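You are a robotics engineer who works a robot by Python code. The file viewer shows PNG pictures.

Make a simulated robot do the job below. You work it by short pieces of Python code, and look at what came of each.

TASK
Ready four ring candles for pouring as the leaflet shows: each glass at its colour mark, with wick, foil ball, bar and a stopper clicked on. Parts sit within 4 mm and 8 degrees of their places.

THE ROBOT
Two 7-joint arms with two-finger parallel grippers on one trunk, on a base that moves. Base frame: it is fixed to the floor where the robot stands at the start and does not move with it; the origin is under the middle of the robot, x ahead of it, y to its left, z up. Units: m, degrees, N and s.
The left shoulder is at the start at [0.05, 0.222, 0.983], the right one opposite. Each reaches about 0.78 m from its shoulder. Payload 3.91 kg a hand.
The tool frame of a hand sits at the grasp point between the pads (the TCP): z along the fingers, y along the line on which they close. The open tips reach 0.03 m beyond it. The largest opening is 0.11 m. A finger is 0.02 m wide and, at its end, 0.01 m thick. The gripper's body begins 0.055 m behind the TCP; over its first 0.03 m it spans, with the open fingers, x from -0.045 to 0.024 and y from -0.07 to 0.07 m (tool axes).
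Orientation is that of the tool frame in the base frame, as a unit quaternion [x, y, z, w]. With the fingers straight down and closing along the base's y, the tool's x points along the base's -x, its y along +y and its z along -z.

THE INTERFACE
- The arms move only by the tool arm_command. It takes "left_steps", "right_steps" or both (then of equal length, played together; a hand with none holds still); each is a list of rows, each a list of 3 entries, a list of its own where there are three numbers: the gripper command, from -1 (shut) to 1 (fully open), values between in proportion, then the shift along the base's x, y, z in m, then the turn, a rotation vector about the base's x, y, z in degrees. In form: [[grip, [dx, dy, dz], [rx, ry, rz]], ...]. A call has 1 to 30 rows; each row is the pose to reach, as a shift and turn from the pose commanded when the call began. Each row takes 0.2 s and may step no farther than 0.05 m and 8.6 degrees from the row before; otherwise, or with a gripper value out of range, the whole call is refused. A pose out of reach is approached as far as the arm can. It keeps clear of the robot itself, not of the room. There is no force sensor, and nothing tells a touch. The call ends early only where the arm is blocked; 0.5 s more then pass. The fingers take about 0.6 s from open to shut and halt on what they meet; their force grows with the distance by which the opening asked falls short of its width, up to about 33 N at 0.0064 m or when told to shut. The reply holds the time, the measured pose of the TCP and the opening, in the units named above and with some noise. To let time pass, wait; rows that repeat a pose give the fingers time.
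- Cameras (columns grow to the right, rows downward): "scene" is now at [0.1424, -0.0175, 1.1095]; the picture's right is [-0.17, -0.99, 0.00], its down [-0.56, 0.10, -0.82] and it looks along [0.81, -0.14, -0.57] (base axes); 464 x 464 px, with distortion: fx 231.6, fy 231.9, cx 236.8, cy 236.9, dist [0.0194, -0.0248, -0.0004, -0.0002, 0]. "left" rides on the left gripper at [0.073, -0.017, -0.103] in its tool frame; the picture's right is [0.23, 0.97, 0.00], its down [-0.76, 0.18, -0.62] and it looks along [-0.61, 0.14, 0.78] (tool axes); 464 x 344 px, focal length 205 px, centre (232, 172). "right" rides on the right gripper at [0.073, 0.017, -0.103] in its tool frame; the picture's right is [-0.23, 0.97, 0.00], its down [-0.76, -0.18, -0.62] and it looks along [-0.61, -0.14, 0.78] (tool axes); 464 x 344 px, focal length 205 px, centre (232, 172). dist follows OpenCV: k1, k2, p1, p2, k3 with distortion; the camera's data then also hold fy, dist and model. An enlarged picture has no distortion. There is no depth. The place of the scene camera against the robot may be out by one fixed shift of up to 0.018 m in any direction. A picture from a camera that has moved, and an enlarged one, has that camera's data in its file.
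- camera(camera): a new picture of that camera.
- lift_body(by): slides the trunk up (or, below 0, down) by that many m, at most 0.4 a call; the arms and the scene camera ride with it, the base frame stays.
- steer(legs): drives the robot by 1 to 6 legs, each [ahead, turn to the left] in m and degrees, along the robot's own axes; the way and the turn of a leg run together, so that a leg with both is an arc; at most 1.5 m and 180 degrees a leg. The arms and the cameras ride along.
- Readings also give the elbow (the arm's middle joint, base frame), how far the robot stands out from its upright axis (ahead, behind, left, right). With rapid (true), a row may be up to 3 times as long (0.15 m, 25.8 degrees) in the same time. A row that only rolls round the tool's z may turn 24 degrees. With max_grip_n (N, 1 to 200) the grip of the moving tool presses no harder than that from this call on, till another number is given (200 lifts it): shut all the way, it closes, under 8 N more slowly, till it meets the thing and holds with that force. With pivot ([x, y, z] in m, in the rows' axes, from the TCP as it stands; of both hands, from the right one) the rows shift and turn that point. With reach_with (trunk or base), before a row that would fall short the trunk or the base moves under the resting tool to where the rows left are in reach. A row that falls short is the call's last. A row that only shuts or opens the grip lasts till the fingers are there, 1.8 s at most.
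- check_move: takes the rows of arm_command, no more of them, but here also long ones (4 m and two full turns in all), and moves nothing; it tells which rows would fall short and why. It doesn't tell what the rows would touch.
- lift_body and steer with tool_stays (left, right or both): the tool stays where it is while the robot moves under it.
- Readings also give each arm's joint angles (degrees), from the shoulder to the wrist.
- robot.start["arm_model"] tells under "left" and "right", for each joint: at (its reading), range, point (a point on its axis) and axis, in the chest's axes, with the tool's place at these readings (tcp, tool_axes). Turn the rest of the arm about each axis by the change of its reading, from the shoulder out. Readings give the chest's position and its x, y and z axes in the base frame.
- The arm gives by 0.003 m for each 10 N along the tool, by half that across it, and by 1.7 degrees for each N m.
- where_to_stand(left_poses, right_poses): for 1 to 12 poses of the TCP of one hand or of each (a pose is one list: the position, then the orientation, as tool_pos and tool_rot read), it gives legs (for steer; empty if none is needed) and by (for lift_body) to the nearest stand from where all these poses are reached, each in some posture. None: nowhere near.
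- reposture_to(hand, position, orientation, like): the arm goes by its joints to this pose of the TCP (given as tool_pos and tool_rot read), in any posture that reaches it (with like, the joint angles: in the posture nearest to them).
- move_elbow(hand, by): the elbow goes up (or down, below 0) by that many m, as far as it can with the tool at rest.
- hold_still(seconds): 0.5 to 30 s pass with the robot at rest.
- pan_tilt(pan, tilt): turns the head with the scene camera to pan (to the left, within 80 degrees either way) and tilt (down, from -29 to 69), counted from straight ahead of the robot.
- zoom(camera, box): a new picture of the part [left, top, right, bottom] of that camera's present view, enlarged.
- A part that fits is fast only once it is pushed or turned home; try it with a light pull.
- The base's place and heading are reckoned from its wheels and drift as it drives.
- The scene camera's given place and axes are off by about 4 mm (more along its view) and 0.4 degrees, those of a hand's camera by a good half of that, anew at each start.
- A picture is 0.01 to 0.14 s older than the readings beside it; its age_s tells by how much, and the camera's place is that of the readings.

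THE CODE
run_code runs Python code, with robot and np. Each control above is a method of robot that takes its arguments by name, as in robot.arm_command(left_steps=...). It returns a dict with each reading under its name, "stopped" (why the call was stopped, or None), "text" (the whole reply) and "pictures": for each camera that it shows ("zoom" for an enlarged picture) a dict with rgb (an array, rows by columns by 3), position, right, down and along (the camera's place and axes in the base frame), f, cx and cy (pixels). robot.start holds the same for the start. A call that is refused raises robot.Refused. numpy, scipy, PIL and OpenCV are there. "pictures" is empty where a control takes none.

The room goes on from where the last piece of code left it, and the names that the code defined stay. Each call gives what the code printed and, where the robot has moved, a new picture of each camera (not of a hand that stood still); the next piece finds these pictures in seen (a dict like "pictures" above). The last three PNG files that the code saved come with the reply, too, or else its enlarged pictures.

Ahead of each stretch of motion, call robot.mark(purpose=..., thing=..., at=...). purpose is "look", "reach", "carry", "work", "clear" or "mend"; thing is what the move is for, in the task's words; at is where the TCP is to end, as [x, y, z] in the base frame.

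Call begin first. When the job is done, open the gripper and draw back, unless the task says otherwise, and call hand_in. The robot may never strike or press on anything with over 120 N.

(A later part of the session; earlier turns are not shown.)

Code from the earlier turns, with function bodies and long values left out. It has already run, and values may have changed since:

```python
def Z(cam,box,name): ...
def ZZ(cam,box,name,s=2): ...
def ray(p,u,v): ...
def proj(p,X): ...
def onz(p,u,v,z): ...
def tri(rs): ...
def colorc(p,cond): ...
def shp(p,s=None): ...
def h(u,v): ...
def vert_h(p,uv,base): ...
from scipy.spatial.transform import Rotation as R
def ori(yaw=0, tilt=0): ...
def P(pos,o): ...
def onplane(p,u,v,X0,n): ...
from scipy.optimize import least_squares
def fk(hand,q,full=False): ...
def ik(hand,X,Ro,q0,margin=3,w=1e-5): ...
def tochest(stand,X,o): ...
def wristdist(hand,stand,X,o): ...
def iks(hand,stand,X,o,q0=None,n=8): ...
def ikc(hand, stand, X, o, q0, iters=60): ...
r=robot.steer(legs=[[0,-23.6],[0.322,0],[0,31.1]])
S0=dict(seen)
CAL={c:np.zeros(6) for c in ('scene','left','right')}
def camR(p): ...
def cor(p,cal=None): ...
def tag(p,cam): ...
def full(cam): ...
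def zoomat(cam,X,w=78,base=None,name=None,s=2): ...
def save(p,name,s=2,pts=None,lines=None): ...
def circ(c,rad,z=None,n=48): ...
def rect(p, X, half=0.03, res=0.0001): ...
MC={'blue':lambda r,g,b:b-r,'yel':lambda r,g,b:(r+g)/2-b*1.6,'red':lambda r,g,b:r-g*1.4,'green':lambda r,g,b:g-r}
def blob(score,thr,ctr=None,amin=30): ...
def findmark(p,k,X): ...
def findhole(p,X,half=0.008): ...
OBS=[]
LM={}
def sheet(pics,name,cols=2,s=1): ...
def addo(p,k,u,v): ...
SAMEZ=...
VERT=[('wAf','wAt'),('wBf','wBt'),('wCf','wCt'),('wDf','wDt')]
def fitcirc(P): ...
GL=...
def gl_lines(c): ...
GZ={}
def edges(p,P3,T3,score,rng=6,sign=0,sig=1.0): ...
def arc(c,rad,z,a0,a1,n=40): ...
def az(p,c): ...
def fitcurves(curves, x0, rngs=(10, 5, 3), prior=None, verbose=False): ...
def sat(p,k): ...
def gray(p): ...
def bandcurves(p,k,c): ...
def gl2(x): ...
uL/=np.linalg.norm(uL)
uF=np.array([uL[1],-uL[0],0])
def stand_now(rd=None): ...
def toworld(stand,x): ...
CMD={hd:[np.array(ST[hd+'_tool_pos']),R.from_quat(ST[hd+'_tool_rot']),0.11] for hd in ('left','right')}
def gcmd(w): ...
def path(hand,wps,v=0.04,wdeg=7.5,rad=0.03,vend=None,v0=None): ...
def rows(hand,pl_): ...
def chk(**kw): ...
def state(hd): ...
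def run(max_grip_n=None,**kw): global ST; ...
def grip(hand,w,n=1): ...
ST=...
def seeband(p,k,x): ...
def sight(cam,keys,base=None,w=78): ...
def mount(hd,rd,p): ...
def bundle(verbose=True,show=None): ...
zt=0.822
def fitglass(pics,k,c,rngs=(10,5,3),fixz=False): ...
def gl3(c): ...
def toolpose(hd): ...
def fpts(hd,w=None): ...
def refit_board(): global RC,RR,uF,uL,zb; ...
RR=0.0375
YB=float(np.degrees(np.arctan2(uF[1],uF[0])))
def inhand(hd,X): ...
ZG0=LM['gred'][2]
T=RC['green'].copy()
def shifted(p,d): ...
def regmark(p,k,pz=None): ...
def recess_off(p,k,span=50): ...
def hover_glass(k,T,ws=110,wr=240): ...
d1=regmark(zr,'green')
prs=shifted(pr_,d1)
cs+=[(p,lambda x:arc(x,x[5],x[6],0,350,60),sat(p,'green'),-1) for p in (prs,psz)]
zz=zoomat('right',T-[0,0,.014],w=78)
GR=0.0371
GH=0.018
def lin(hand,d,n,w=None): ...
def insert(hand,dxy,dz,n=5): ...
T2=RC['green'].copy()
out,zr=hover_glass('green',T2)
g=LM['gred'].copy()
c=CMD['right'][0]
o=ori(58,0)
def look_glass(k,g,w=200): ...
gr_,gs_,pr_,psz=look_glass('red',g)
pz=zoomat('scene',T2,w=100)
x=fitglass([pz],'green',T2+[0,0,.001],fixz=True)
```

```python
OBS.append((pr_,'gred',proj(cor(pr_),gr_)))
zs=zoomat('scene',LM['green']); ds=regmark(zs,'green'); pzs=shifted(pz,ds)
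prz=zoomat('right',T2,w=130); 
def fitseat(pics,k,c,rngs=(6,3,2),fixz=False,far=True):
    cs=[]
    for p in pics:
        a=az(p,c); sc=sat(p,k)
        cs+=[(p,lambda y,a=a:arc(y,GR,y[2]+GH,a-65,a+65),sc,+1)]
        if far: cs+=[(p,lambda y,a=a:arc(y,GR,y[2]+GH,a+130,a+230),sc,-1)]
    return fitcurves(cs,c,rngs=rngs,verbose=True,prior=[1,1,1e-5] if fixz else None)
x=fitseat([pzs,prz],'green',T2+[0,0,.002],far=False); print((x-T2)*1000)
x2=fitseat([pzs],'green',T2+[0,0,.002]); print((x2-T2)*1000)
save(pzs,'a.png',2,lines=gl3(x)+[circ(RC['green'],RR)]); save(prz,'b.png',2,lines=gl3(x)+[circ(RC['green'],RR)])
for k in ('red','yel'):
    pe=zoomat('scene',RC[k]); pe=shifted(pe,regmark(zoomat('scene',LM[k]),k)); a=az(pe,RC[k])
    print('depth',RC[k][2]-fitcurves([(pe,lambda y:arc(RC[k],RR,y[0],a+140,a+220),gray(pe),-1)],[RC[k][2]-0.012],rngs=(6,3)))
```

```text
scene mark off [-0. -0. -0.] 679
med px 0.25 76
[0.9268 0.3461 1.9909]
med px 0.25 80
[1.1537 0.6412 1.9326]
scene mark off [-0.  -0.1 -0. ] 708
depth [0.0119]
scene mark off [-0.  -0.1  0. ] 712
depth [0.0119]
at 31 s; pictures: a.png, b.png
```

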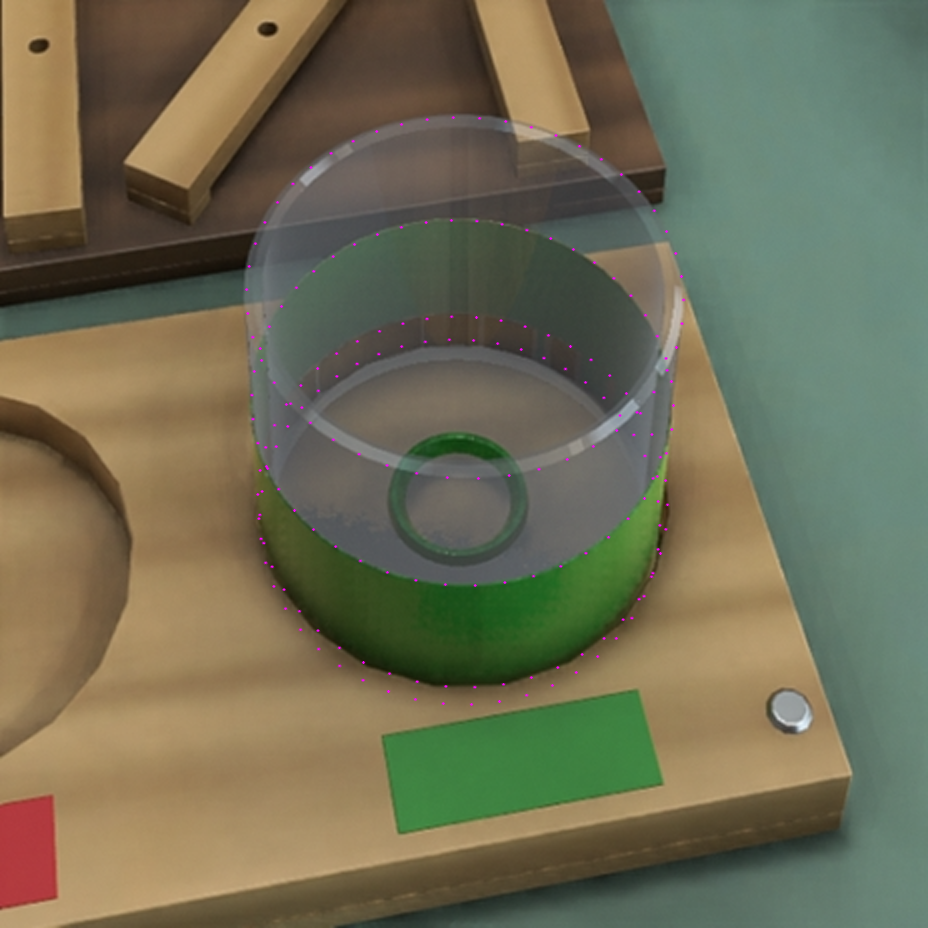

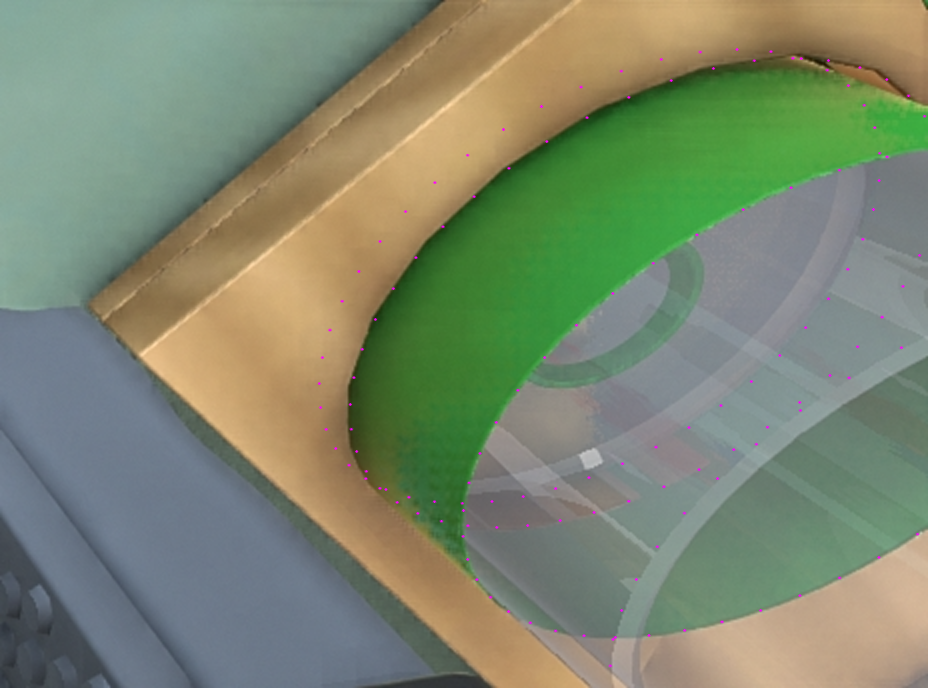

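```python
def take_glass(k,g,tcp,wopen=None):
    robot.mark(purpose='reach',thing=NAME[k]+' glass',at=list(map(float,tcp)))
    run(right=path('right',[(tcp,None,wopen)],v=0.02))
    pr_=zoomat('right',g+[0,0,.02],w=260); gr_=fitglass([pr_],k,g,fixz=True); print('before closing',((gr_-g)*1000).round(1))
    save(pr_,'c.png',2,lines=gl3(g))
    assert np.linalg.norm(gr_-g)<0.004
    run(right=grip('right',0.0),max_grip_n=20)
    assert 0.069<ST['right_grip_width']<0.077
    pr_=zoomat('right',g+[0,0,.02],w=260); g2=fitglass([pr_],k,g,fixz=True); gh=g+(g2-gr_); print('after closing',((g2-g)*1000).round(1))
    return inhand('right',gh)
NAME={'red':'red','yel':'yellow','blue':'blue','green':'green'}
def hover_glass(k,T,ws=110,wr=240):
    pr_=zoomat('right',T,w=wr); psz=zoomat('scene',T,w=ws)
    zr=zoomat('right',LM[k],w=110); zs=zoomat('scene',LM[k],w=78)
    d1=regmark(zr,k); d2=regmark(zs,k); e1=recess_off(pr_,k); e2=recess_off(psz,k)
    out=[]
    for a,b in ((d1,d2),(e1,e2)):
        x=fitglass([shifted(pr_,a),shifted(psz,b)],k,T,rngs=(8,4,3)); print('glass - target mm',((x-T)*1000).round(1)); out.append(x)
    for p,b in ((pr_,d1),(psz,d2)): print(p['cam'],'alone at nominal z',((fitglass([shifted(p,b)],k,np.r_[out[0][:2],T[2]],rngs=(6,3),fixz=True)-T)*1000).round(1))
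    save(shifted(pr_,d1),'a.png',2,lines=gl3(out[0])+[circ(RC[k],RR)]); save(shifted(psz,d2),'b.png',2,lines=gl3(out[0])+[circ(RC[k],RR)])
    return out,zr
off=take_glass('red',g,np.array([g[0],g[1],zt+0.057])); print(off)
o=ori(55,0); T=RC['red'].copy(); T[2]=ZG0+0.017+0.005
tcp=T-o.apply(off); c=CMD['right'][0]
pl_=path('right',[((c[0],c[1],0.985),None),((tcp[0],tcp[1],0.985),o),(tcp,o)],v=0.04,rad=0.03,vend=0.006,v0=0.01)
chk(right=pl_)
robot.mark(purpose='carry',thing='red glass',at=list(map(float,tcp)))
run(right=pl_)
out,zr=hover_glass('red',T)
```

```text
right t 32.6 [ 0.8054 -0.3125  0.8772] err mm [-0.6 -1.6 -1.8] deg [ 0.04  0.16 -0.1 ] grip 0.1 q [86, 49, -86, 95, 88, -91, -5] chest [0.3032, -0.1287, 1.0753]
med px 0.29 77
before closing [ 0.  -1.8  0. ]
right t 34.0 [ 0.8058 -0.3125  0.8773] err mm [-0.2 -1.6 -1.7] deg [ 0.04  0.16 -0.1 ] grip 0.0731 q [86, 49, -86, 95, 88, -91, -5] chest [0.3033, -0.1287, 1.0753]
med px 0.27 77
after closing [-0.2 -1.6  0. ]
[-0.      0.0002  0.037 ]
every row is in reach
right t 37.4 [ 0.67   -0.0513  0.9007] err mm [ 0.1  0.9 -0.3] deg [-0.05  0.1   0.03] grip 0.0731 q [92, 10, -89, 99, 93, -91, 41] chest [0.3026, -0.1287, 1.0722]
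right mark off [-0.2 -0.6 -0. ] 696
scene mark off [-0.  0. -0.] 696
right recess off [-0.1 -0.4  0. ]
scene recess off [ 0. -0.  0.]
med px 0.31 132
glass - target mm [-0.8  0.2 -0.4]
med px 0.24 132
glass - target mm [-0.6  0.3 -0.6]
med px 0.37 66
right alone at nominal z [-0.8  0.  -0. ]
med px 0.19 75
scene alone at nominal z [-1.   0.3 -0. ]
at 37 s; pictures: scene, right, c.png, a.png, b.png
```

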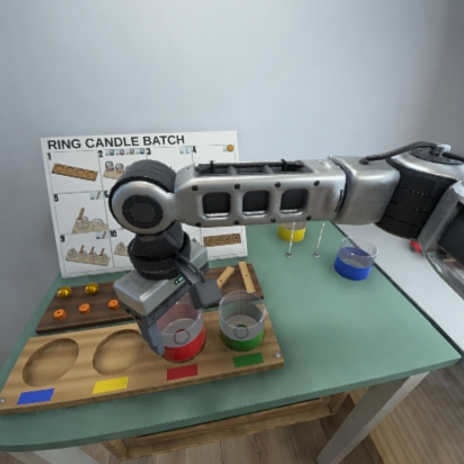

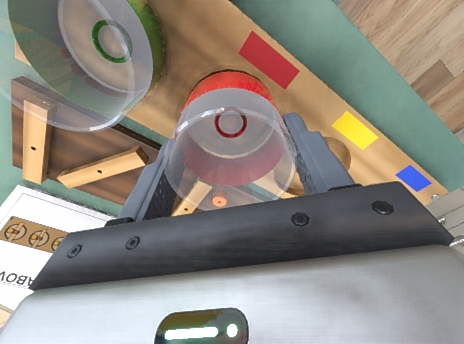

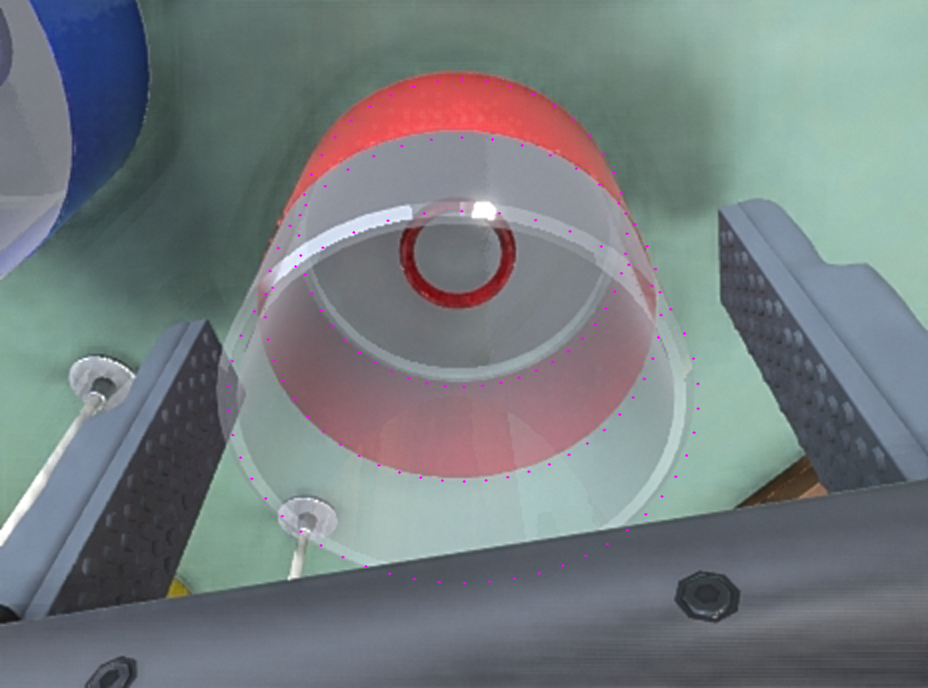

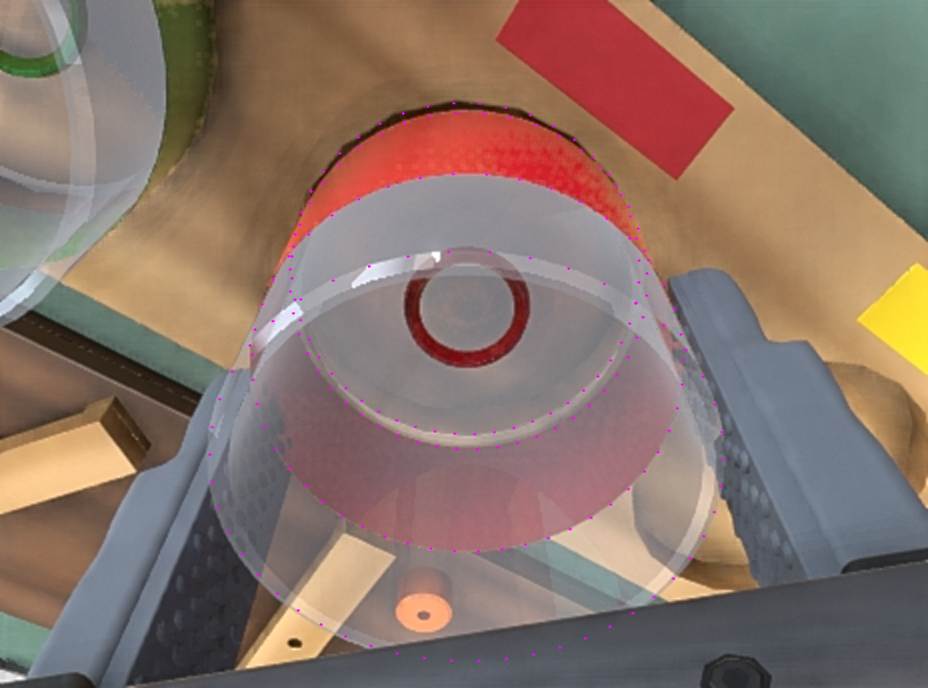

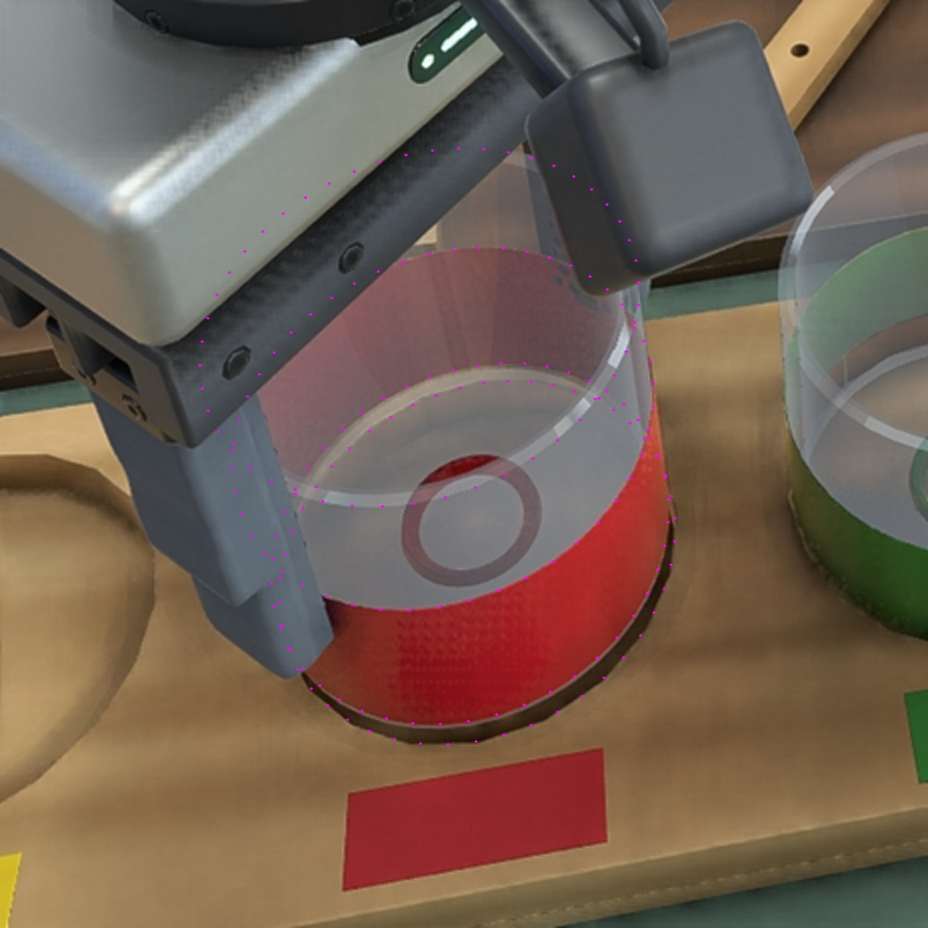

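```python
OBS.append((zr,'red',proj(cor(zr),findmark(zr,'red',LM['red'])[0])))
def seat_check(k):
    T2=RC[k].copy(); T2[2]=0.848
    pr_=zoomat('right',T2,w=240); psz=zoomat('scene',T2,w=110)
    e1=recess_off(pr_,k); e2=regmark(zoomat('scene',LM[k]),k)
    x=fitseat([shifted(pr_,e1),shifted(psz,e2)],k,T2,far=False,rngs=(12,6,3)); print('seated - expected',((x-T2)*1000).round(1))
    save(shifted(pr_,e1),'a.png',2,lines=gl3(x)+[circ(RC[k],RR)]); save(shifted(psz,e2),'b.png',2,lines=gl3(x)+[circ(RC[k],RR)])
    return x-T2
run(right=insert('right',(0.0006,-0.0002),-0.0155))
d=seat_check('red')
```

```text
right t 38.8 [ 0.6707 -0.0517  0.8852] err mm [ 0.2  0.7 -0.3] deg [-0.05  0.1   0.03] grip 0.0731 q [91, 11, -90, 99, 91, -90, 41] chest [0.3026, -0.1287, 1.0722]
right recess off [0.4 1.6 0. ]
scene mark off [ 0. -0. -0.] 696
med px 0.48 65
seated - expected [ 1.3  1.3 -1. ]
at 39 s; pictures: scene, right, a.png, b.png
```

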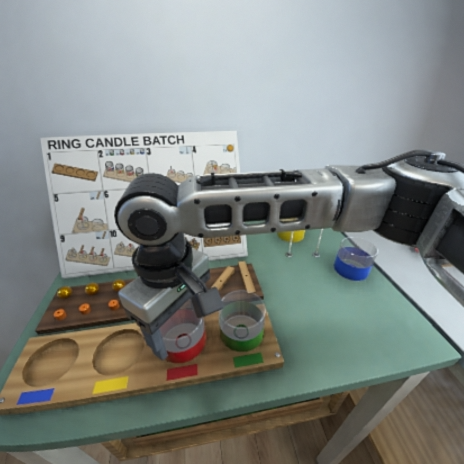

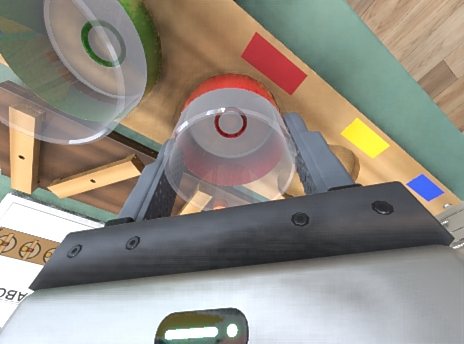

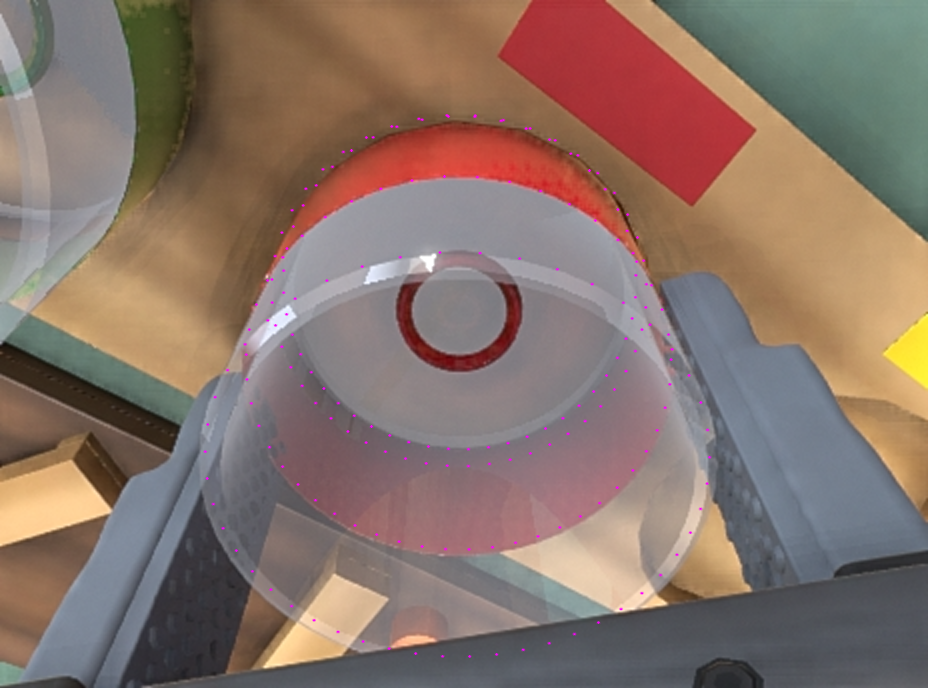

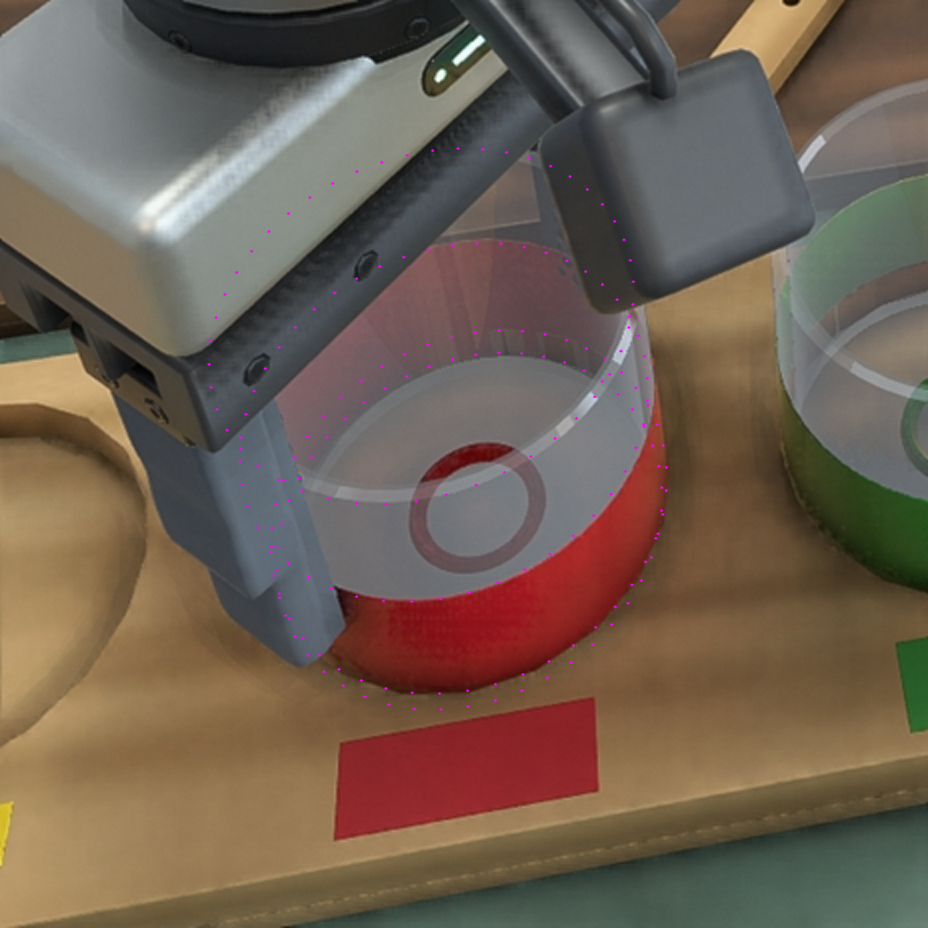

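```python
def seat_check(k):
    T2=RC[k].copy(); T2[2]=0.848
    pr_=zoomat('right',T2,w=240); psz=zoomat('scene',T2,w=110)
    e1=regmark(zoomat('right',LM[k],w=110),k); e2=regmark(zoomat('scene',LM[k]),k)
    x=fitseat([shifted(pr_,e1),shifted(psz,e2)],k,T2,far=False,rngs=(12,6,3)); print('seated - expected',((x-T2)*1000).round(1))
    save(shifted(pr_,e1),'a.png',2,lines=gl3(x)+[circ(RC[k],RR)]); save(shifted(psz,e2),'b.png',2,lines=gl3(x)+[circ(RC[k],RR)])
    return x-T2
g=LM['gyel'].copy(); c=CMD['right'][0]
o=ori(5,20); tcpY=np.array([g[0],g[1],zt+0.047])-o.apply([0,0,0.012]); print(tcpY)
robot.mark(purpose='clear',thing='red glass',at=[c[0],c[1],0.97])
run(right=grip('right',0.096,2))
pre=tcpY+[0,0,0.058]
pl_=path('right',[((c[0],c[1],0.985),None,0.096),((0.82,-0.27,0.995),ori(20,12),0.10),((pre[0],pre[1],0.985),o,0.10),(pre,o,0.10)],v=0.04,rad=0.03,v0=0.01,vend=0.008)
chk(right=pl_+[(tcpY,o,0.1)])
robot.mark(purpose='reach',thing='yellow glass',at=list(map(float,pre)))
run(right=pl_)
gr_,gs_,pr_,psz=look_glass('yel',g)
```

```text
[ 0.9853 -0.3052  0.8803]
right t 39.6 [ 0.6707 -0.0517  0.8851] err mm [ 0.2  0.7 -0.4] deg [-0.05  0.1   0.03] grip 0.096 q [91, 11, -90, 99, 91, -90, 40] chest [0.3026, -0.1287, 1.0722]
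every row is in reach
right t 43.4 [ 0.9857 -0.3052  0.9384] err mm [ 0.4 -0.   0.1] deg [0.13 0.18 0.15] grip 0.0996 q [92, 30, -84, 53, 79, -78, 25] chest [0.3034, -0.1272, 1.0778]
med px 0.46 72
med px 0.29 81
hand [-0.5 -1.8  0. ] scene [ 0.8 -0.1  0. ]
at 43 s; pictures: scene, right, a.png, b.png
```

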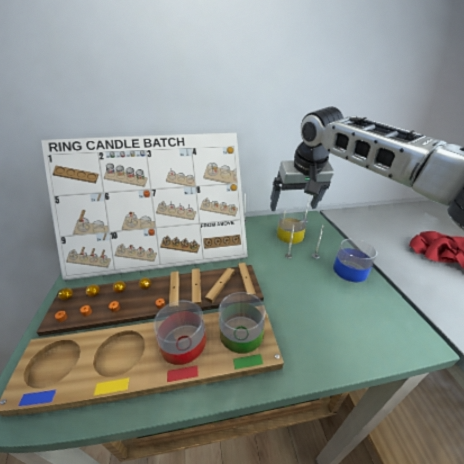

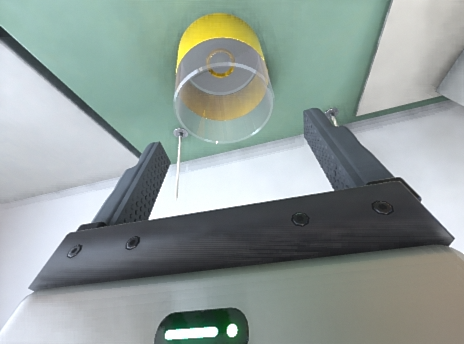

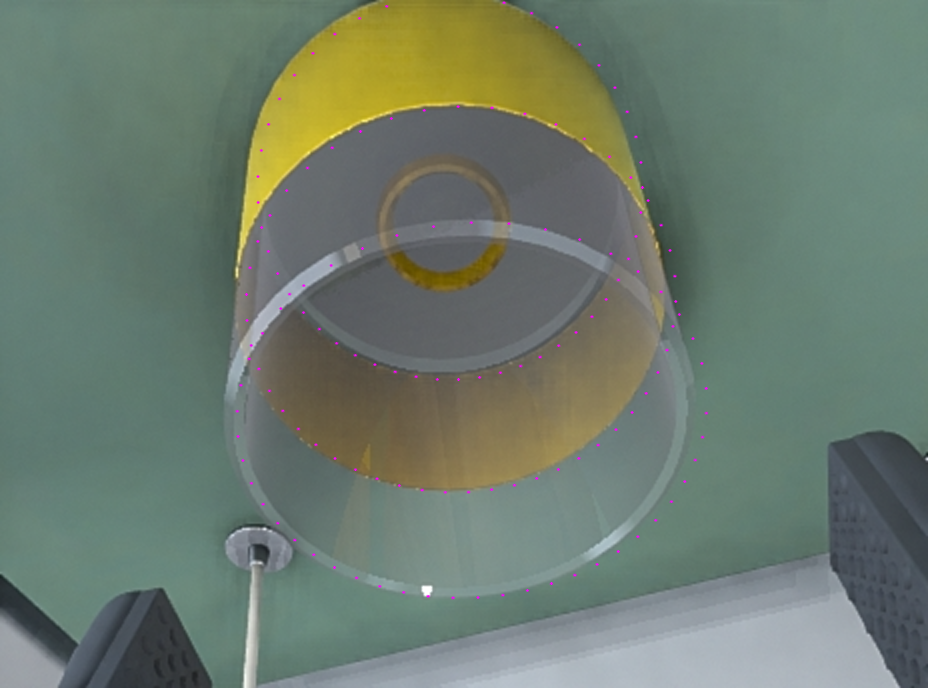

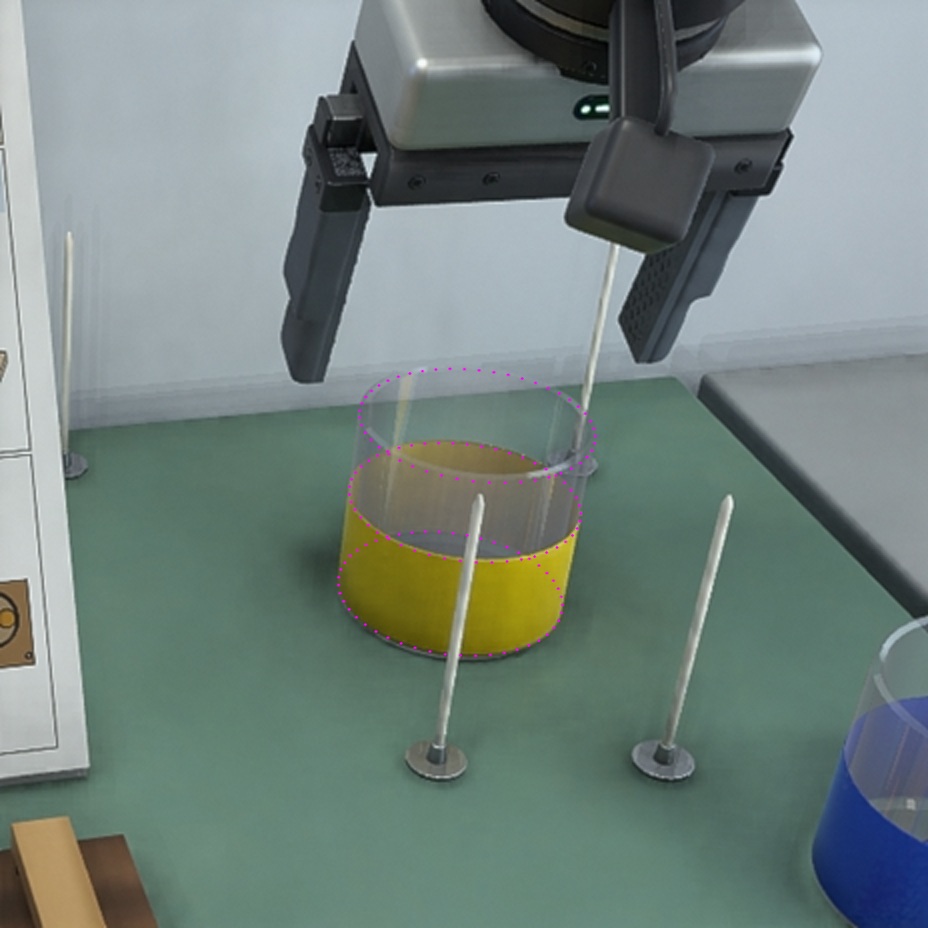

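```python
OBS.append((pr_,'gyel',proj(cor(pr_),gr_)))
k1=tag(ZZ('right',[280,0,464,136],'a.png'),'right')
k2=zoomat('right',LM['wCf']+[0,0,.04],w=130); save(k2,'b.png',2,pts=[LM['wCf'],LM['wCt']])
k3=zoomat('right',LM['wDf'],w=78); save(k3,'c.png',2,pts=[LM['wDf'],LM['wDt']])
```

```text
at 43 s; pictures: a.png, b.png, c.png
```

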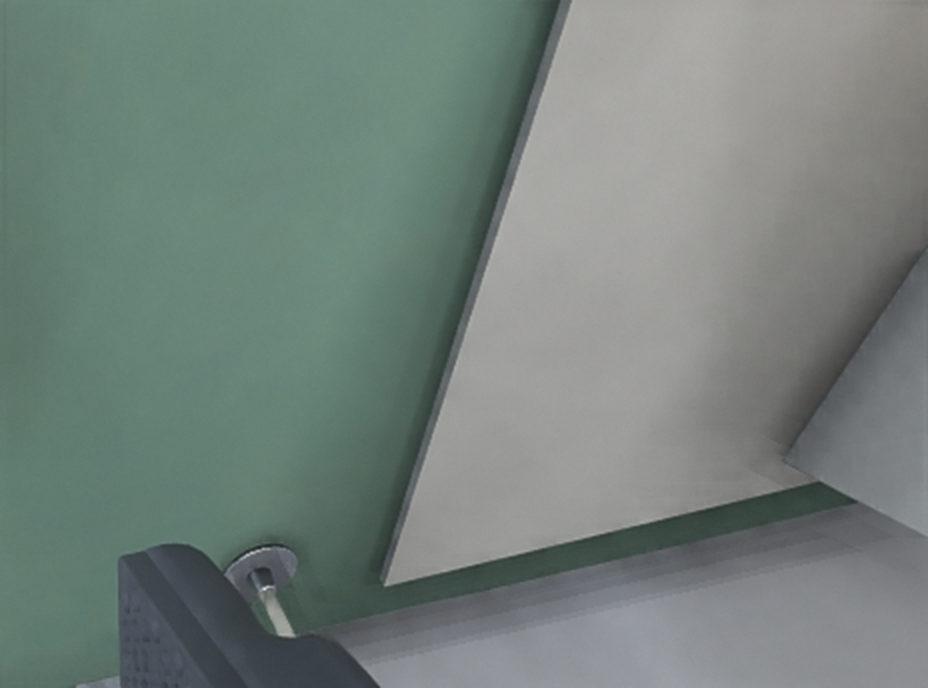

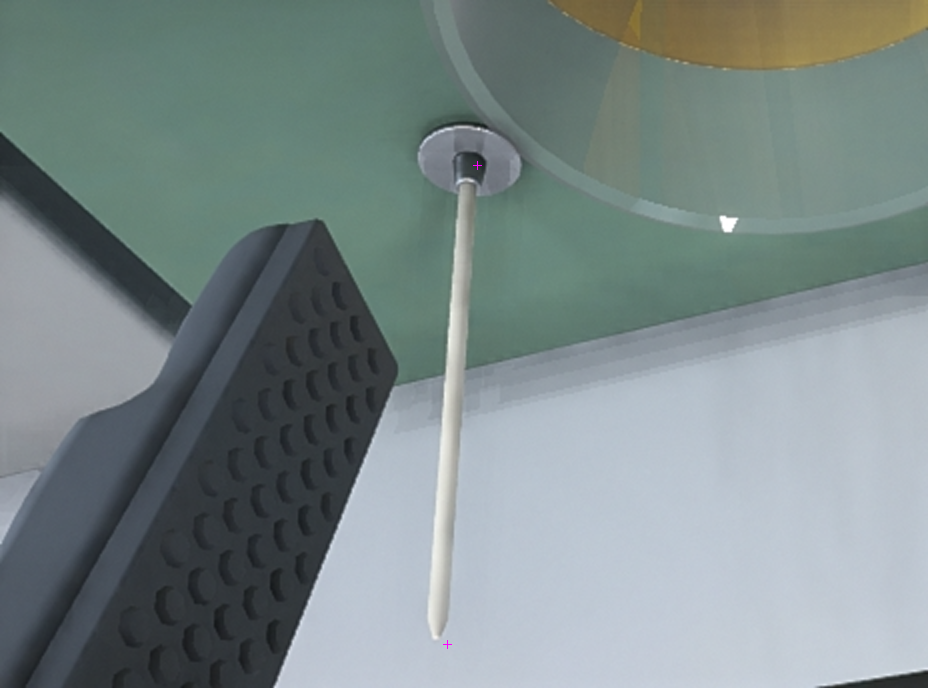

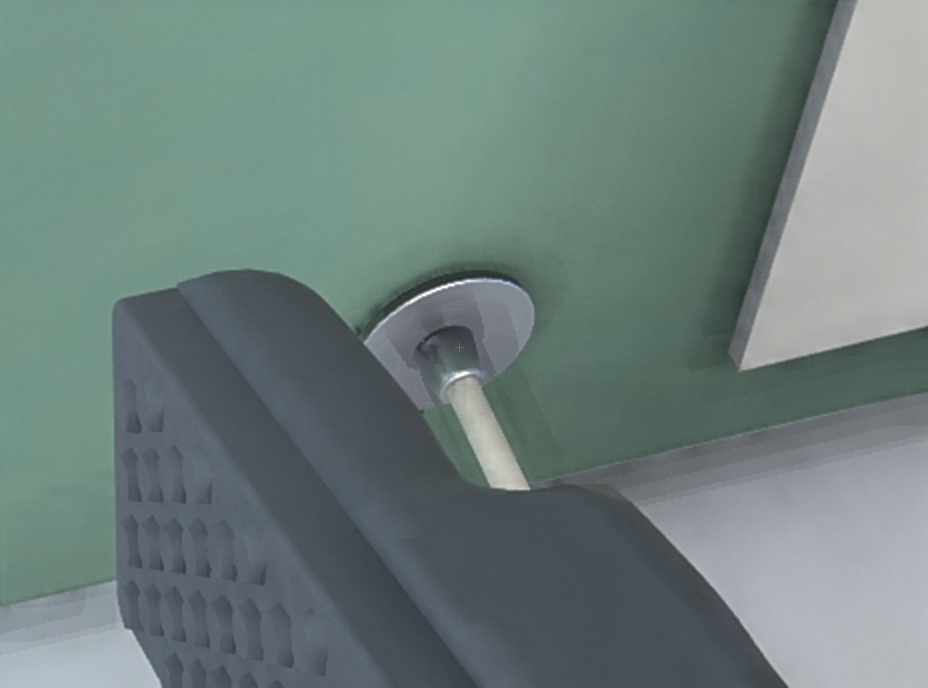

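```python
addo(k2,'wCf',470,160.5);addo(k2,'wCt',436.5,638);addo(k3,'wDf',446,343.5)
print('easel corner',onz(k1,*h(384,585),zt+.003),'strut',onz(k1,*h(785,461),zt+.003),'table edge',onz(k1,*h(300,634),zt),onz(k1,*h(856,503),zt))
fr1=tag(ZZ('right',[120,125,198,183],'a.png'),'right')
fr2=tag(ZZ('right',[280,95,358,153],'b.png'),'right')
fr3=tag(ZZ('left',[100,95,360,195],'c.png'),'left')
print(ST['right_grip_width'],ST['left_grip_width'])
```

```text
easel corner [ 1.0848 -0.1512  0.825 ] strut [ 1.0635 -0.0713  0.825 ] table edge [ 1.1022 -0.1651  0.822 ] [ 1.0836 -0.0396  0.822 ]
0.0996 0.1099
at 43 s; pictures: a.png, b.png, c.png
```

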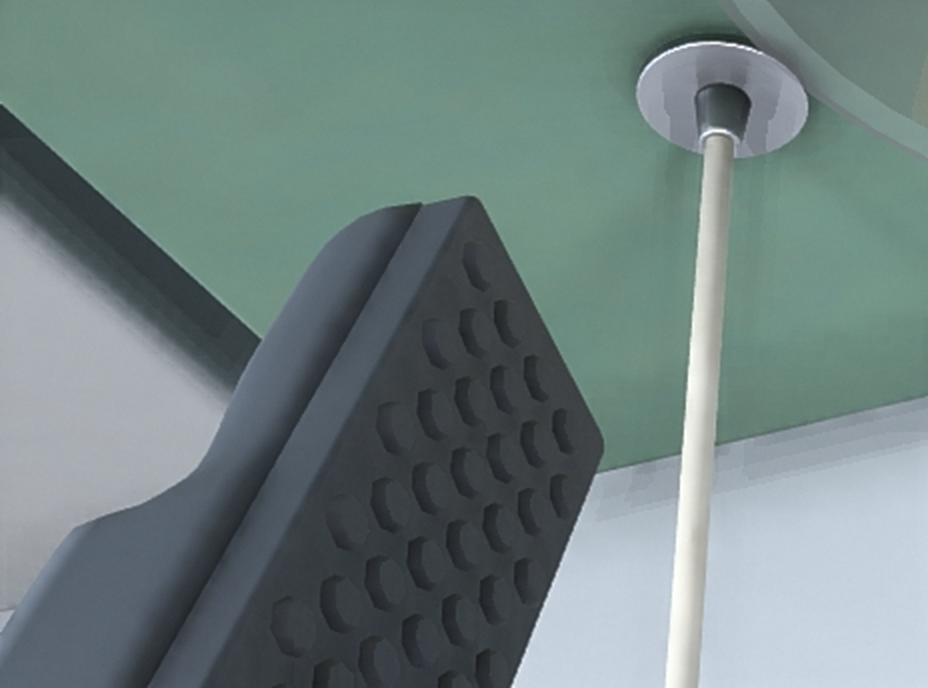

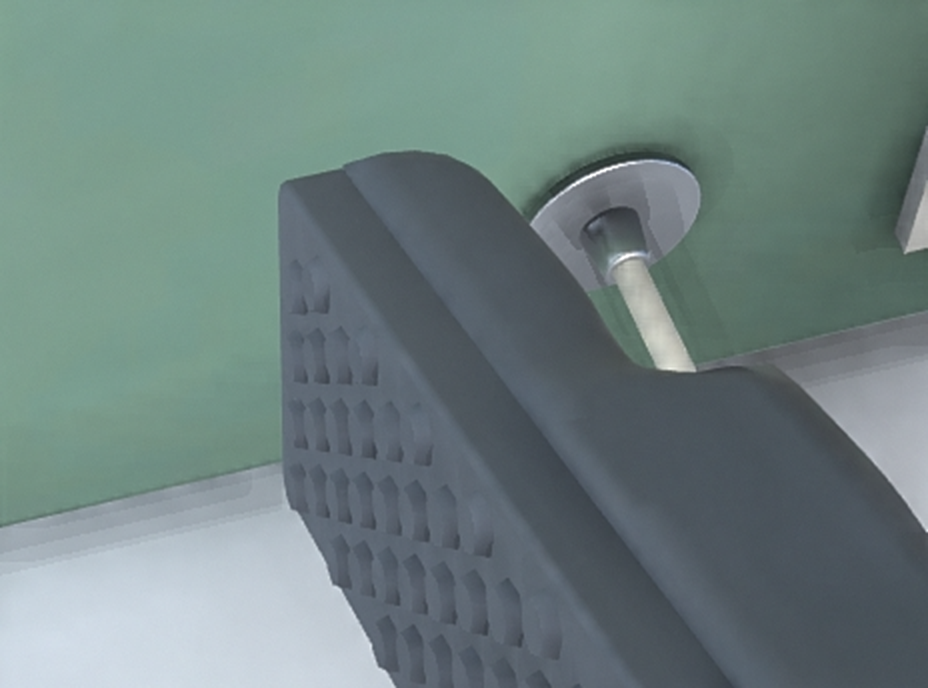

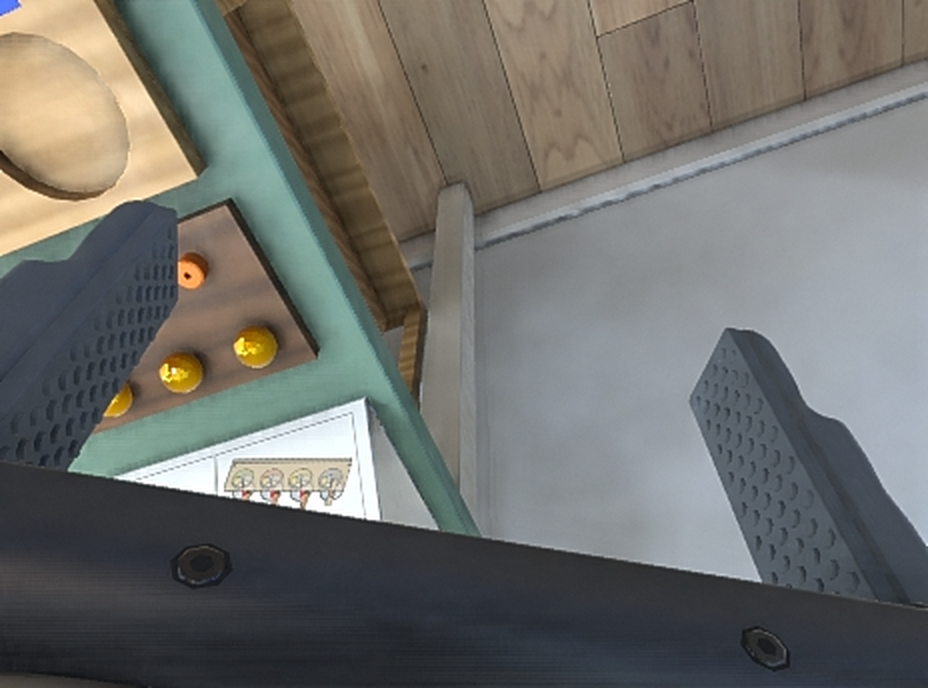

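```python
bundle(show=['wCf','wCt','wDf','wAt','wBt','blue','green','gyel','gblue'])
def nominal_mount(hd):
    s=1 if hd=='right' else -1
    a=np.radians(13.2); 
    ms=[mount(hd,rd,p) for rd,p in ((robot.start,robot.start['pictures'][hd]),(r,S0[hd]),(ST,robot.camera(camera=hd)['pictures'][hd]))]
    return np.array([0.073,0.017*s,-0.103]),R.from_matrix([m[1] for m in ms]).mean().as_matrix()
TC={}
for hd in ('left','right'):
    t_,m_=nominal_mount(hd); TC[hd]=[t_+m_@CAL[hd][:3],m_@R.from_rotvec(CAL[hd][3:]).as_matrix()]; print(hd,m_.T.round(3),TC[hd][0])
def tp(p):
    q={k:p[k] for k in ('f','cx','cy','rgb')}; q['position']=TC[p['cam']][0]; q['right'],q['down'],q['along']=TC[p['cam']][1].T; return q
w=0.0996
cor_r=[(fr1,(474,193),(1,-1)),(fr1,(606,444),(-1,-1)),(fr2,(279,184),(1,1)),(fr2,(283,493),(-1,1))]
for p,uv,s_ in cor_r: print('R',s_,onplane(tp(p),*h(*uv),[0,0,0.03],[0,0,1]),onplane(tp(p),*h(*uv),[0,s_[1]*w/2,0],[0,1,0]))
w=0.1099
cor_l=[(fr3,(177,209),(1,-1)),(fr3,(178,297),(-1,-1)),(fr3,(725,327),(1,1)),(fr3,(689,399),(-1,1))]
for p,uv,s_ in cor_l: print('L',s_,onplane(tp(p),*h(*uv),[0,0,0.03],[0,0,1]),onplane(tp(p),*h(*uv),[0,s_[1]*w/2,0],[0,1,0]))
f3c=cor(fr3)
for uv in [(500,205),(900,70)]: X=onz(f3c,*h(*uv),0); print('floor/skirting',X,(X-LM['wDf'])@uF)
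print('table back edge from wD',(np.array([1.1022,-0.1651,0])-LM['wDf'])@uF)
```

```text
scene [1.6 6.7 6.4] [ 0.36 -0.04 -0.23] sd [0.7 1.4 1. ] [0.07 0.07 0.07]
left [ 3.9  0.3 -0.6] [-0.04  0.08  0.07] sd [0.9 1.3 1.3] [0.13 0.08 0.07]
right [ 0.8 -0.6  2.4] [-0.27 -0.13 -0.  ] sd [0.6 1.1 1.2] [0.09 0.07 0.07]
blue [0.5916 0.136  0.8363] [0.7 0.6 1.6]
gblue [ 0.8407 -0.4121  0.8399] [0.6 0.6 1.6]
green [ 0.6327 -0.1557  0.8363] [0.5 0.5 1.6]
gyel [ 0.9893 -0.3056  0.8399] [0.7 0.6 1.6]
wAt [ 0.9014 -0.2813  0.9141] [0.6 0.6 1.5]
wBt [ 0.8985 -0.3496  0.9141] [0.6 0.6 1.5]
wCf [ 1.0726 -0.3722  0.8207] [0.8 0.7 1.6]
wCt [ 1.0727 -0.372   0.9141] [0.9 0.7 1.5]
wDf [ 1.078  -0.1816  0.8208] [0.8 0.6 1.6]
pose noise max 0.2840114870893494 0.08723124511573
cost 27.040382973907334 n 81 rms mm 0.1023159189079019 [('scene', 'wCf', [-0.3, -0.5])]
left [[ 0.228  0.974  0.001]
 [-0.763  0.179 -0.622]
 [-0.606  0.141  0.783]] [ 0.074  -0.0132 -0.1036]
right [[-0.228  0.974 -0.   ]
 [-0.761 -0.178 -0.623]
 [-0.607 -0.142  0.782]] [ 0.0718  0.0175 -0.1008]
R (1, -1) [ 0.0095 -0.0515  0.03  ] [ 0.0111 -0.0498  0.0267]
R (-1, -1) [-0.0101 -0.0515  0.03  ] [-0.0081 -0.0498  0.0268]
R (1, 1) [0.0093 0.0509 0.03  ] [0.0115 0.0498 0.0256]
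R (-1, 1) [-0.0105  0.0508  0.03  ] [-0.0079  0.0498  0.0259]
L (1, -1) [ 0.0118 -0.0549  0.03  ] [ 0.0118 -0.0549  0.03  ]
L (-1, -1) [-0.0068 -0.055   0.03  ] [-0.0066 -0.0549  0.0297]
L (1, 1) [0.012  0.0554 0.03  ] [0.0124 0.0549 0.0291]
L (-1, 1) [-0.0068  0.0556  0.03  ] [-0.006   0.0549  0.0288]
floor/skirting [1.0374 0.3149 0.    ] 0.030004330723996428
floor/skirting [0.9574 0.9375 0.    ] 0.038688935583744886
table back edge from wD 0.026322103304495584
at 43 s; pictures: none, as the robot has not moved
```

```python
NM={hd:nominal_mount(hd) for hd in ('left','right')}
TC['right'][0]=np.array([0.0714,0.0176,-0.0994]); TC['left'][0]=np.array([0.072,-0.0136,-0.1047])
TIP=np.array([0,0,0.03]); CT={hd:TC[hd][1].T@(TIP-TC[hd][0]) for hd in TC}
def bundle(show=None):
    global zt,ZG0,uL,uF,RC,YB
    keys=sorted({k for _,k,_ in OBS}); cams=list(CAL)
    def pid(p): return (p['cam'],)+tuple((p['p0']/3).round(4))+tuple((p['R0'][:,2]/5).round(4))
    pids=sorted({pid(p) for p,_,_ in OBS}); pi={k:i for i,k in enumerate(pids)}
    nk=len(keys); ki={k:i for i,k in enumerate(keys)}
    P0=np.array([p['p0'] for p,_,_ in OBS]);R0=np.array([p['R0'] for p,_,_ in OBS])
    xy=np.array([[(uv[0]-p['cx'])/p['f'],(uv[1]-p['cy'])/p['f']] for p,_,uv in OBS])
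    ci=np.array([cams.index(p['cam']) for p,_,_ in OBS]);li=np.array([ki[k] for _,k,_ in OBS]);pj=np.array([pi[pid(p)] for p,_,_ in OBS])
    NS=np.array([[.0002]*3+[.0004]*3 if k[0]=='scene' else [.0006]*3+[.0015]*3 for k in pids])
    def res(x,raw=False):
        cal=x[:18].reshape(3,6);L=x[18:18+3*nk].reshape(-1,3);N=x[18+3*nk:].reshape(-1,6)
        c=cal[ci]+N[pj]; d=np.einsum('nji,nj->ni',R0,L[li]-P0)-c[:,:3]; d=R.from_rotvec(-c[:,3:]).apply(d)
        e=d[:,:2]-xy*d[:,2:]
        if raw: return e*1000
        rr=[(e/(0.00012+0.0002*np.linalg.norm(d,axis=1))[:,None]).ravel(),cal[0]/np.r_[.01,.01,.01,.007,.007,.007],(cal[1:]/np.r_[.002,.002,.003,.004,.004,.004]).ravel(),(N/NS).ravel()]
        for hd in TC:
            cc=cal[cams.index(hd)]; rr.append((R.from_rotvec(-cc[3:]).apply(NM[hd][1].T@(TIP-NM[hd][0])-cc[:3])-CT[hd])/np.r_[.0005,.0005,.0012])
        for g in SAMEZ:
            zs=np.array([L[ki[k]][2] for k in g if k in ki]); rr.append((zs-zs.mean())/0.00015)
        for a,b in VERT: rr.append((L[ki[a]]-L[ki[b]])[:2]/0.0003)
        return np.concatenate(rr)
    x0=np.concatenate([CAL[c] for c in cams]+[LM[k] for k in keys]+[np.zeros(6*len(pids))])
    s=least_squares(res,x0,x_scale=0.001,loss='soft_l1',f_scale=2.5,max_nfev=40)
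    for i,c in enumerate(cams): CAL[c]=s.x[6*i:6*i+6].copy()
    for i,k in enumerate(keys): LM[k]=s.x[18+3*i:21+3*i].copy()
    sd=np.sqrt(np.diag(np.linalg.inv(s.jac.T@s.jac)))
    for i,c in enumerate(cams): print(c,(CAL[c][:3]*1000).round(1),np.degrees(CAL[c][3:]).round(2),'sd',(sd[6*i:6*i+3]*1000).round(1),np.degrees(sd[6*i+3:6*i+6]).round(2))
    for i,k in enumerate(keys):
        if show is None or k in show: print(k,LM[k],(sd[18+3*i:21+3*i]*1000).round(1))
    rr=res(s.x,True); print('cost',round(s.cost,1),'n',len(OBS),'rms mm',np.sqrt(np.mean(np.square(rr))).round(2),[(p['cam'],k,e.round(1).tolist()) for (p,k,_),e in zip(OBS,rr) if np.abs(e).max()>0.5])
    for hd in TC:
        TC[hd][1]=NM[hd][1]@R.from_rotvec(CAL[hd][3:]).as_matrix(); TC[hd][0]=TIP-TC[hd][1]@CT[hd]
    uL=(LM['blue']-LM['green']); uL[2]=0; pitch=np.linalg.norm(uL)/3; uL/=np.linalg.norm(uL); uF=np.array([uL[1],-uL[0],0]); YB=float(np.degrees(np.arctan2(uF[1],uF[0])))
    RC={k:LM[k]+uF*0.0508-uL*0.0001-[0,0,.0002] for k in MC}; ZG0=LM['gred'][2]; zt=LM['wAf'][2]-0.001; print('pitch',pitch,'zt',zt,'yaw',YB)
bundle(show=['wCf','wCt','wDf','wAt','wBt','blue','green','gyel','gblue'])
g=LM['gyel'].copy()
def glass_in_tool(k,g,hd='right',w=240):
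    """glass centre seen by the hand camera, carried into the base frame by the COMMANDED pose"""
    p=cmdpic(zoomat(hd,g+[0,0,.02],w=w)); return fitglass([p],k,g,fixz=True),p
def cmdpic(p):
    hd=p['cam']; P_,o,_=CMD[hd]; Rt=o.as_matrix()@TC[hd][1]; pos=P_+o.apply(TC[hd][0])
    q=dict(p); q['R0']=Rt@R.from_rotvec(-CAL[hd][3:]).as_matrix(); q['p0']=pos-q['R0']@CAL[hd][:3]; return cor(q)
gc,p_=glass_in_tool('yel',g); print('in commanded frame',((gc-g)*1000).round(1))
```

```text
scene [1.9 6.4 6.8] [ 0.33 -0.05 -0.17] sd [0.7 0.8 0.7] [0.07 0.08 0.06]
left [ 3.1  2.3 -0.1] [0.1  0.11 0.16] sd [0.5 0.7 0.8] [0.13 0.09 0.09]
right [ 0.6 -0.7  2.7] [-0.24 -0.13  0.05] sd [0.4 0.5 0.7] [0.12 0.09 0.08]
blue [0.592  0.1359 0.8365] [0.7 0.6 0.9]
gblue [ 0.8404 -0.4123  0.8398] [0.7 0.6 0.9]
green [ 0.6328 -0.1559  0.8365] [0.5 0.5 0.9]
gyel [ 0.989  -0.3058  0.8398] [0.8 0.6 0.9]
wAt [ 0.9012 -0.2816  0.9139] [0.7 0.5 0.8]
wBt [ 0.8983 -0.3499  0.9139] [0.7 0.5 0.8]
wCf [ 1.0722 -0.3724  0.8206] [1.  0.7 0.9]
wCt [ 1.0722 -0.3723  0.9139] [1.  0.7 0.8]
wDf [ 1.0778 -0.182   0.8207] [0.9 0.7 0.9]
cost 25.5 n 81 rms mm 0.1 [('scene', 'wCf', [-0.3, -0.5])]
pitch 0.09818472113632992 zt 0.819604184120708 yaw 7.947340819964549
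med px 0.43 83
in commanded frame [ 0.3 -0.8  0. ]
at 43 s; pictures: 291_zoom.png
```

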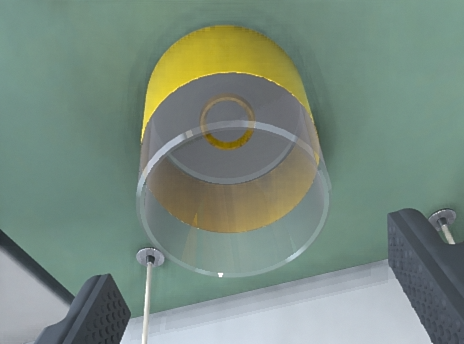

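```python
def take_glass(k,g,tcp,wopen=None):
    robot.mark(purpose='reach',thing=NAME[k]+' glass',at=list(map(float,tcp)))
    run(right=path('right',[(tcp,None,wopen)],v=0.02))
    gc,p=glass_in_tool(k,g,w=280); print('before closing',((gc-g)*1000).round(1)); save(p,'c.png',2,lines=gl3(g))
    assert np.linalg.norm(gc-g)<0.004
    run(right=grip('right',0.0),max_grip_n=20)
    assert 0.069<ST['right_grip_width']<0.077
    g2,p=glass_in_tool(k,g,w=280); print('after closing',((g2-g)*1000).round(1))
    return inhand('right',g2)
o=CMD['right'][1]; tcpY=np.array([gc[0],gc[1],zt+0.049])-o.apply([0,0,0.012])
off=take_glass('yel',gc,tcpY); print(off)
o=ori(55,20); T=RC['yel'].copy(); T[2]=ZG0+0.017+0.005
tcp=T-o.apply(off); c=CMD['right'][0]
pl_=path('right',[((c[0],c[1],1.005),None),((0.83,-0.27,1.005),ori(20,20)),((tcp[0],tcp[1],0.995),o),(tcp,o)],v=0.04,rad=0.03,vend=0.006,v0=0.01)
chk(right=pl_)
robot.mark(purpose='carry',thing='yellow glass',at=list(map(float,tcp)))
run(right=pl_)
out,zr=hover_glass('yel',T)
```

```text
right t 44.9 [ 0.9847 -0.3074  0.8783] err mm [-0.5 -0.4 -1.6] deg [0.14 0.06 0.15] grip 0.0996 q [87, 30, -87, 53, 78, -71, 26] chest [0.3017, -0.1274, 1.0767]
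med px 0.71 82
before closing [0.2 0.2 0. ]
right t 46.4 [ 0.9848 -0.307   0.8782] err mm [-0.4 -0.  -1.7] deg [0.14 0.06 0.15] grip 0.0737 q [87, 30, -87, 53, 78, -71, 26] chest [0.3018, -0.1274, 1.0767]
med px 0.75 81
after closing [ 0.2 -0.2  0. ]
[ 0.0097 -0.0002  0.0392]
every row is in reach
right t 50.9 [0.6539 0.0423 0.901 ] err mm [ 0.6  0.1 -1. ] deg [-0.21 -0.1  -0.14] grip 0.0737 q [92, 1, -91, 100, 76, -76, 53] chest [0.3028, -0.1288, 1.075]
right mark off [0.5 0.2 0. ] 695
scene mark off [0.1 0.1 0. ] 696
right recess off [0.2 0.4 0. ]
scene recess off [ 0.1 -0.2  0. ]
med px 0.49 116
glass - target mm [-1.2  0.3  1.5]
med px 0.47 117
glass - target mm [-1.4  0.3  1.7]
med px 0.62 79
right alone at nominal z [-0.5  0.9  0. ]
med px 0.27 43
scene alone at nominal z [-0.6  1.  -0. ]
at 51 s; pictures: scene, right, c.png, a.png, b.png
```

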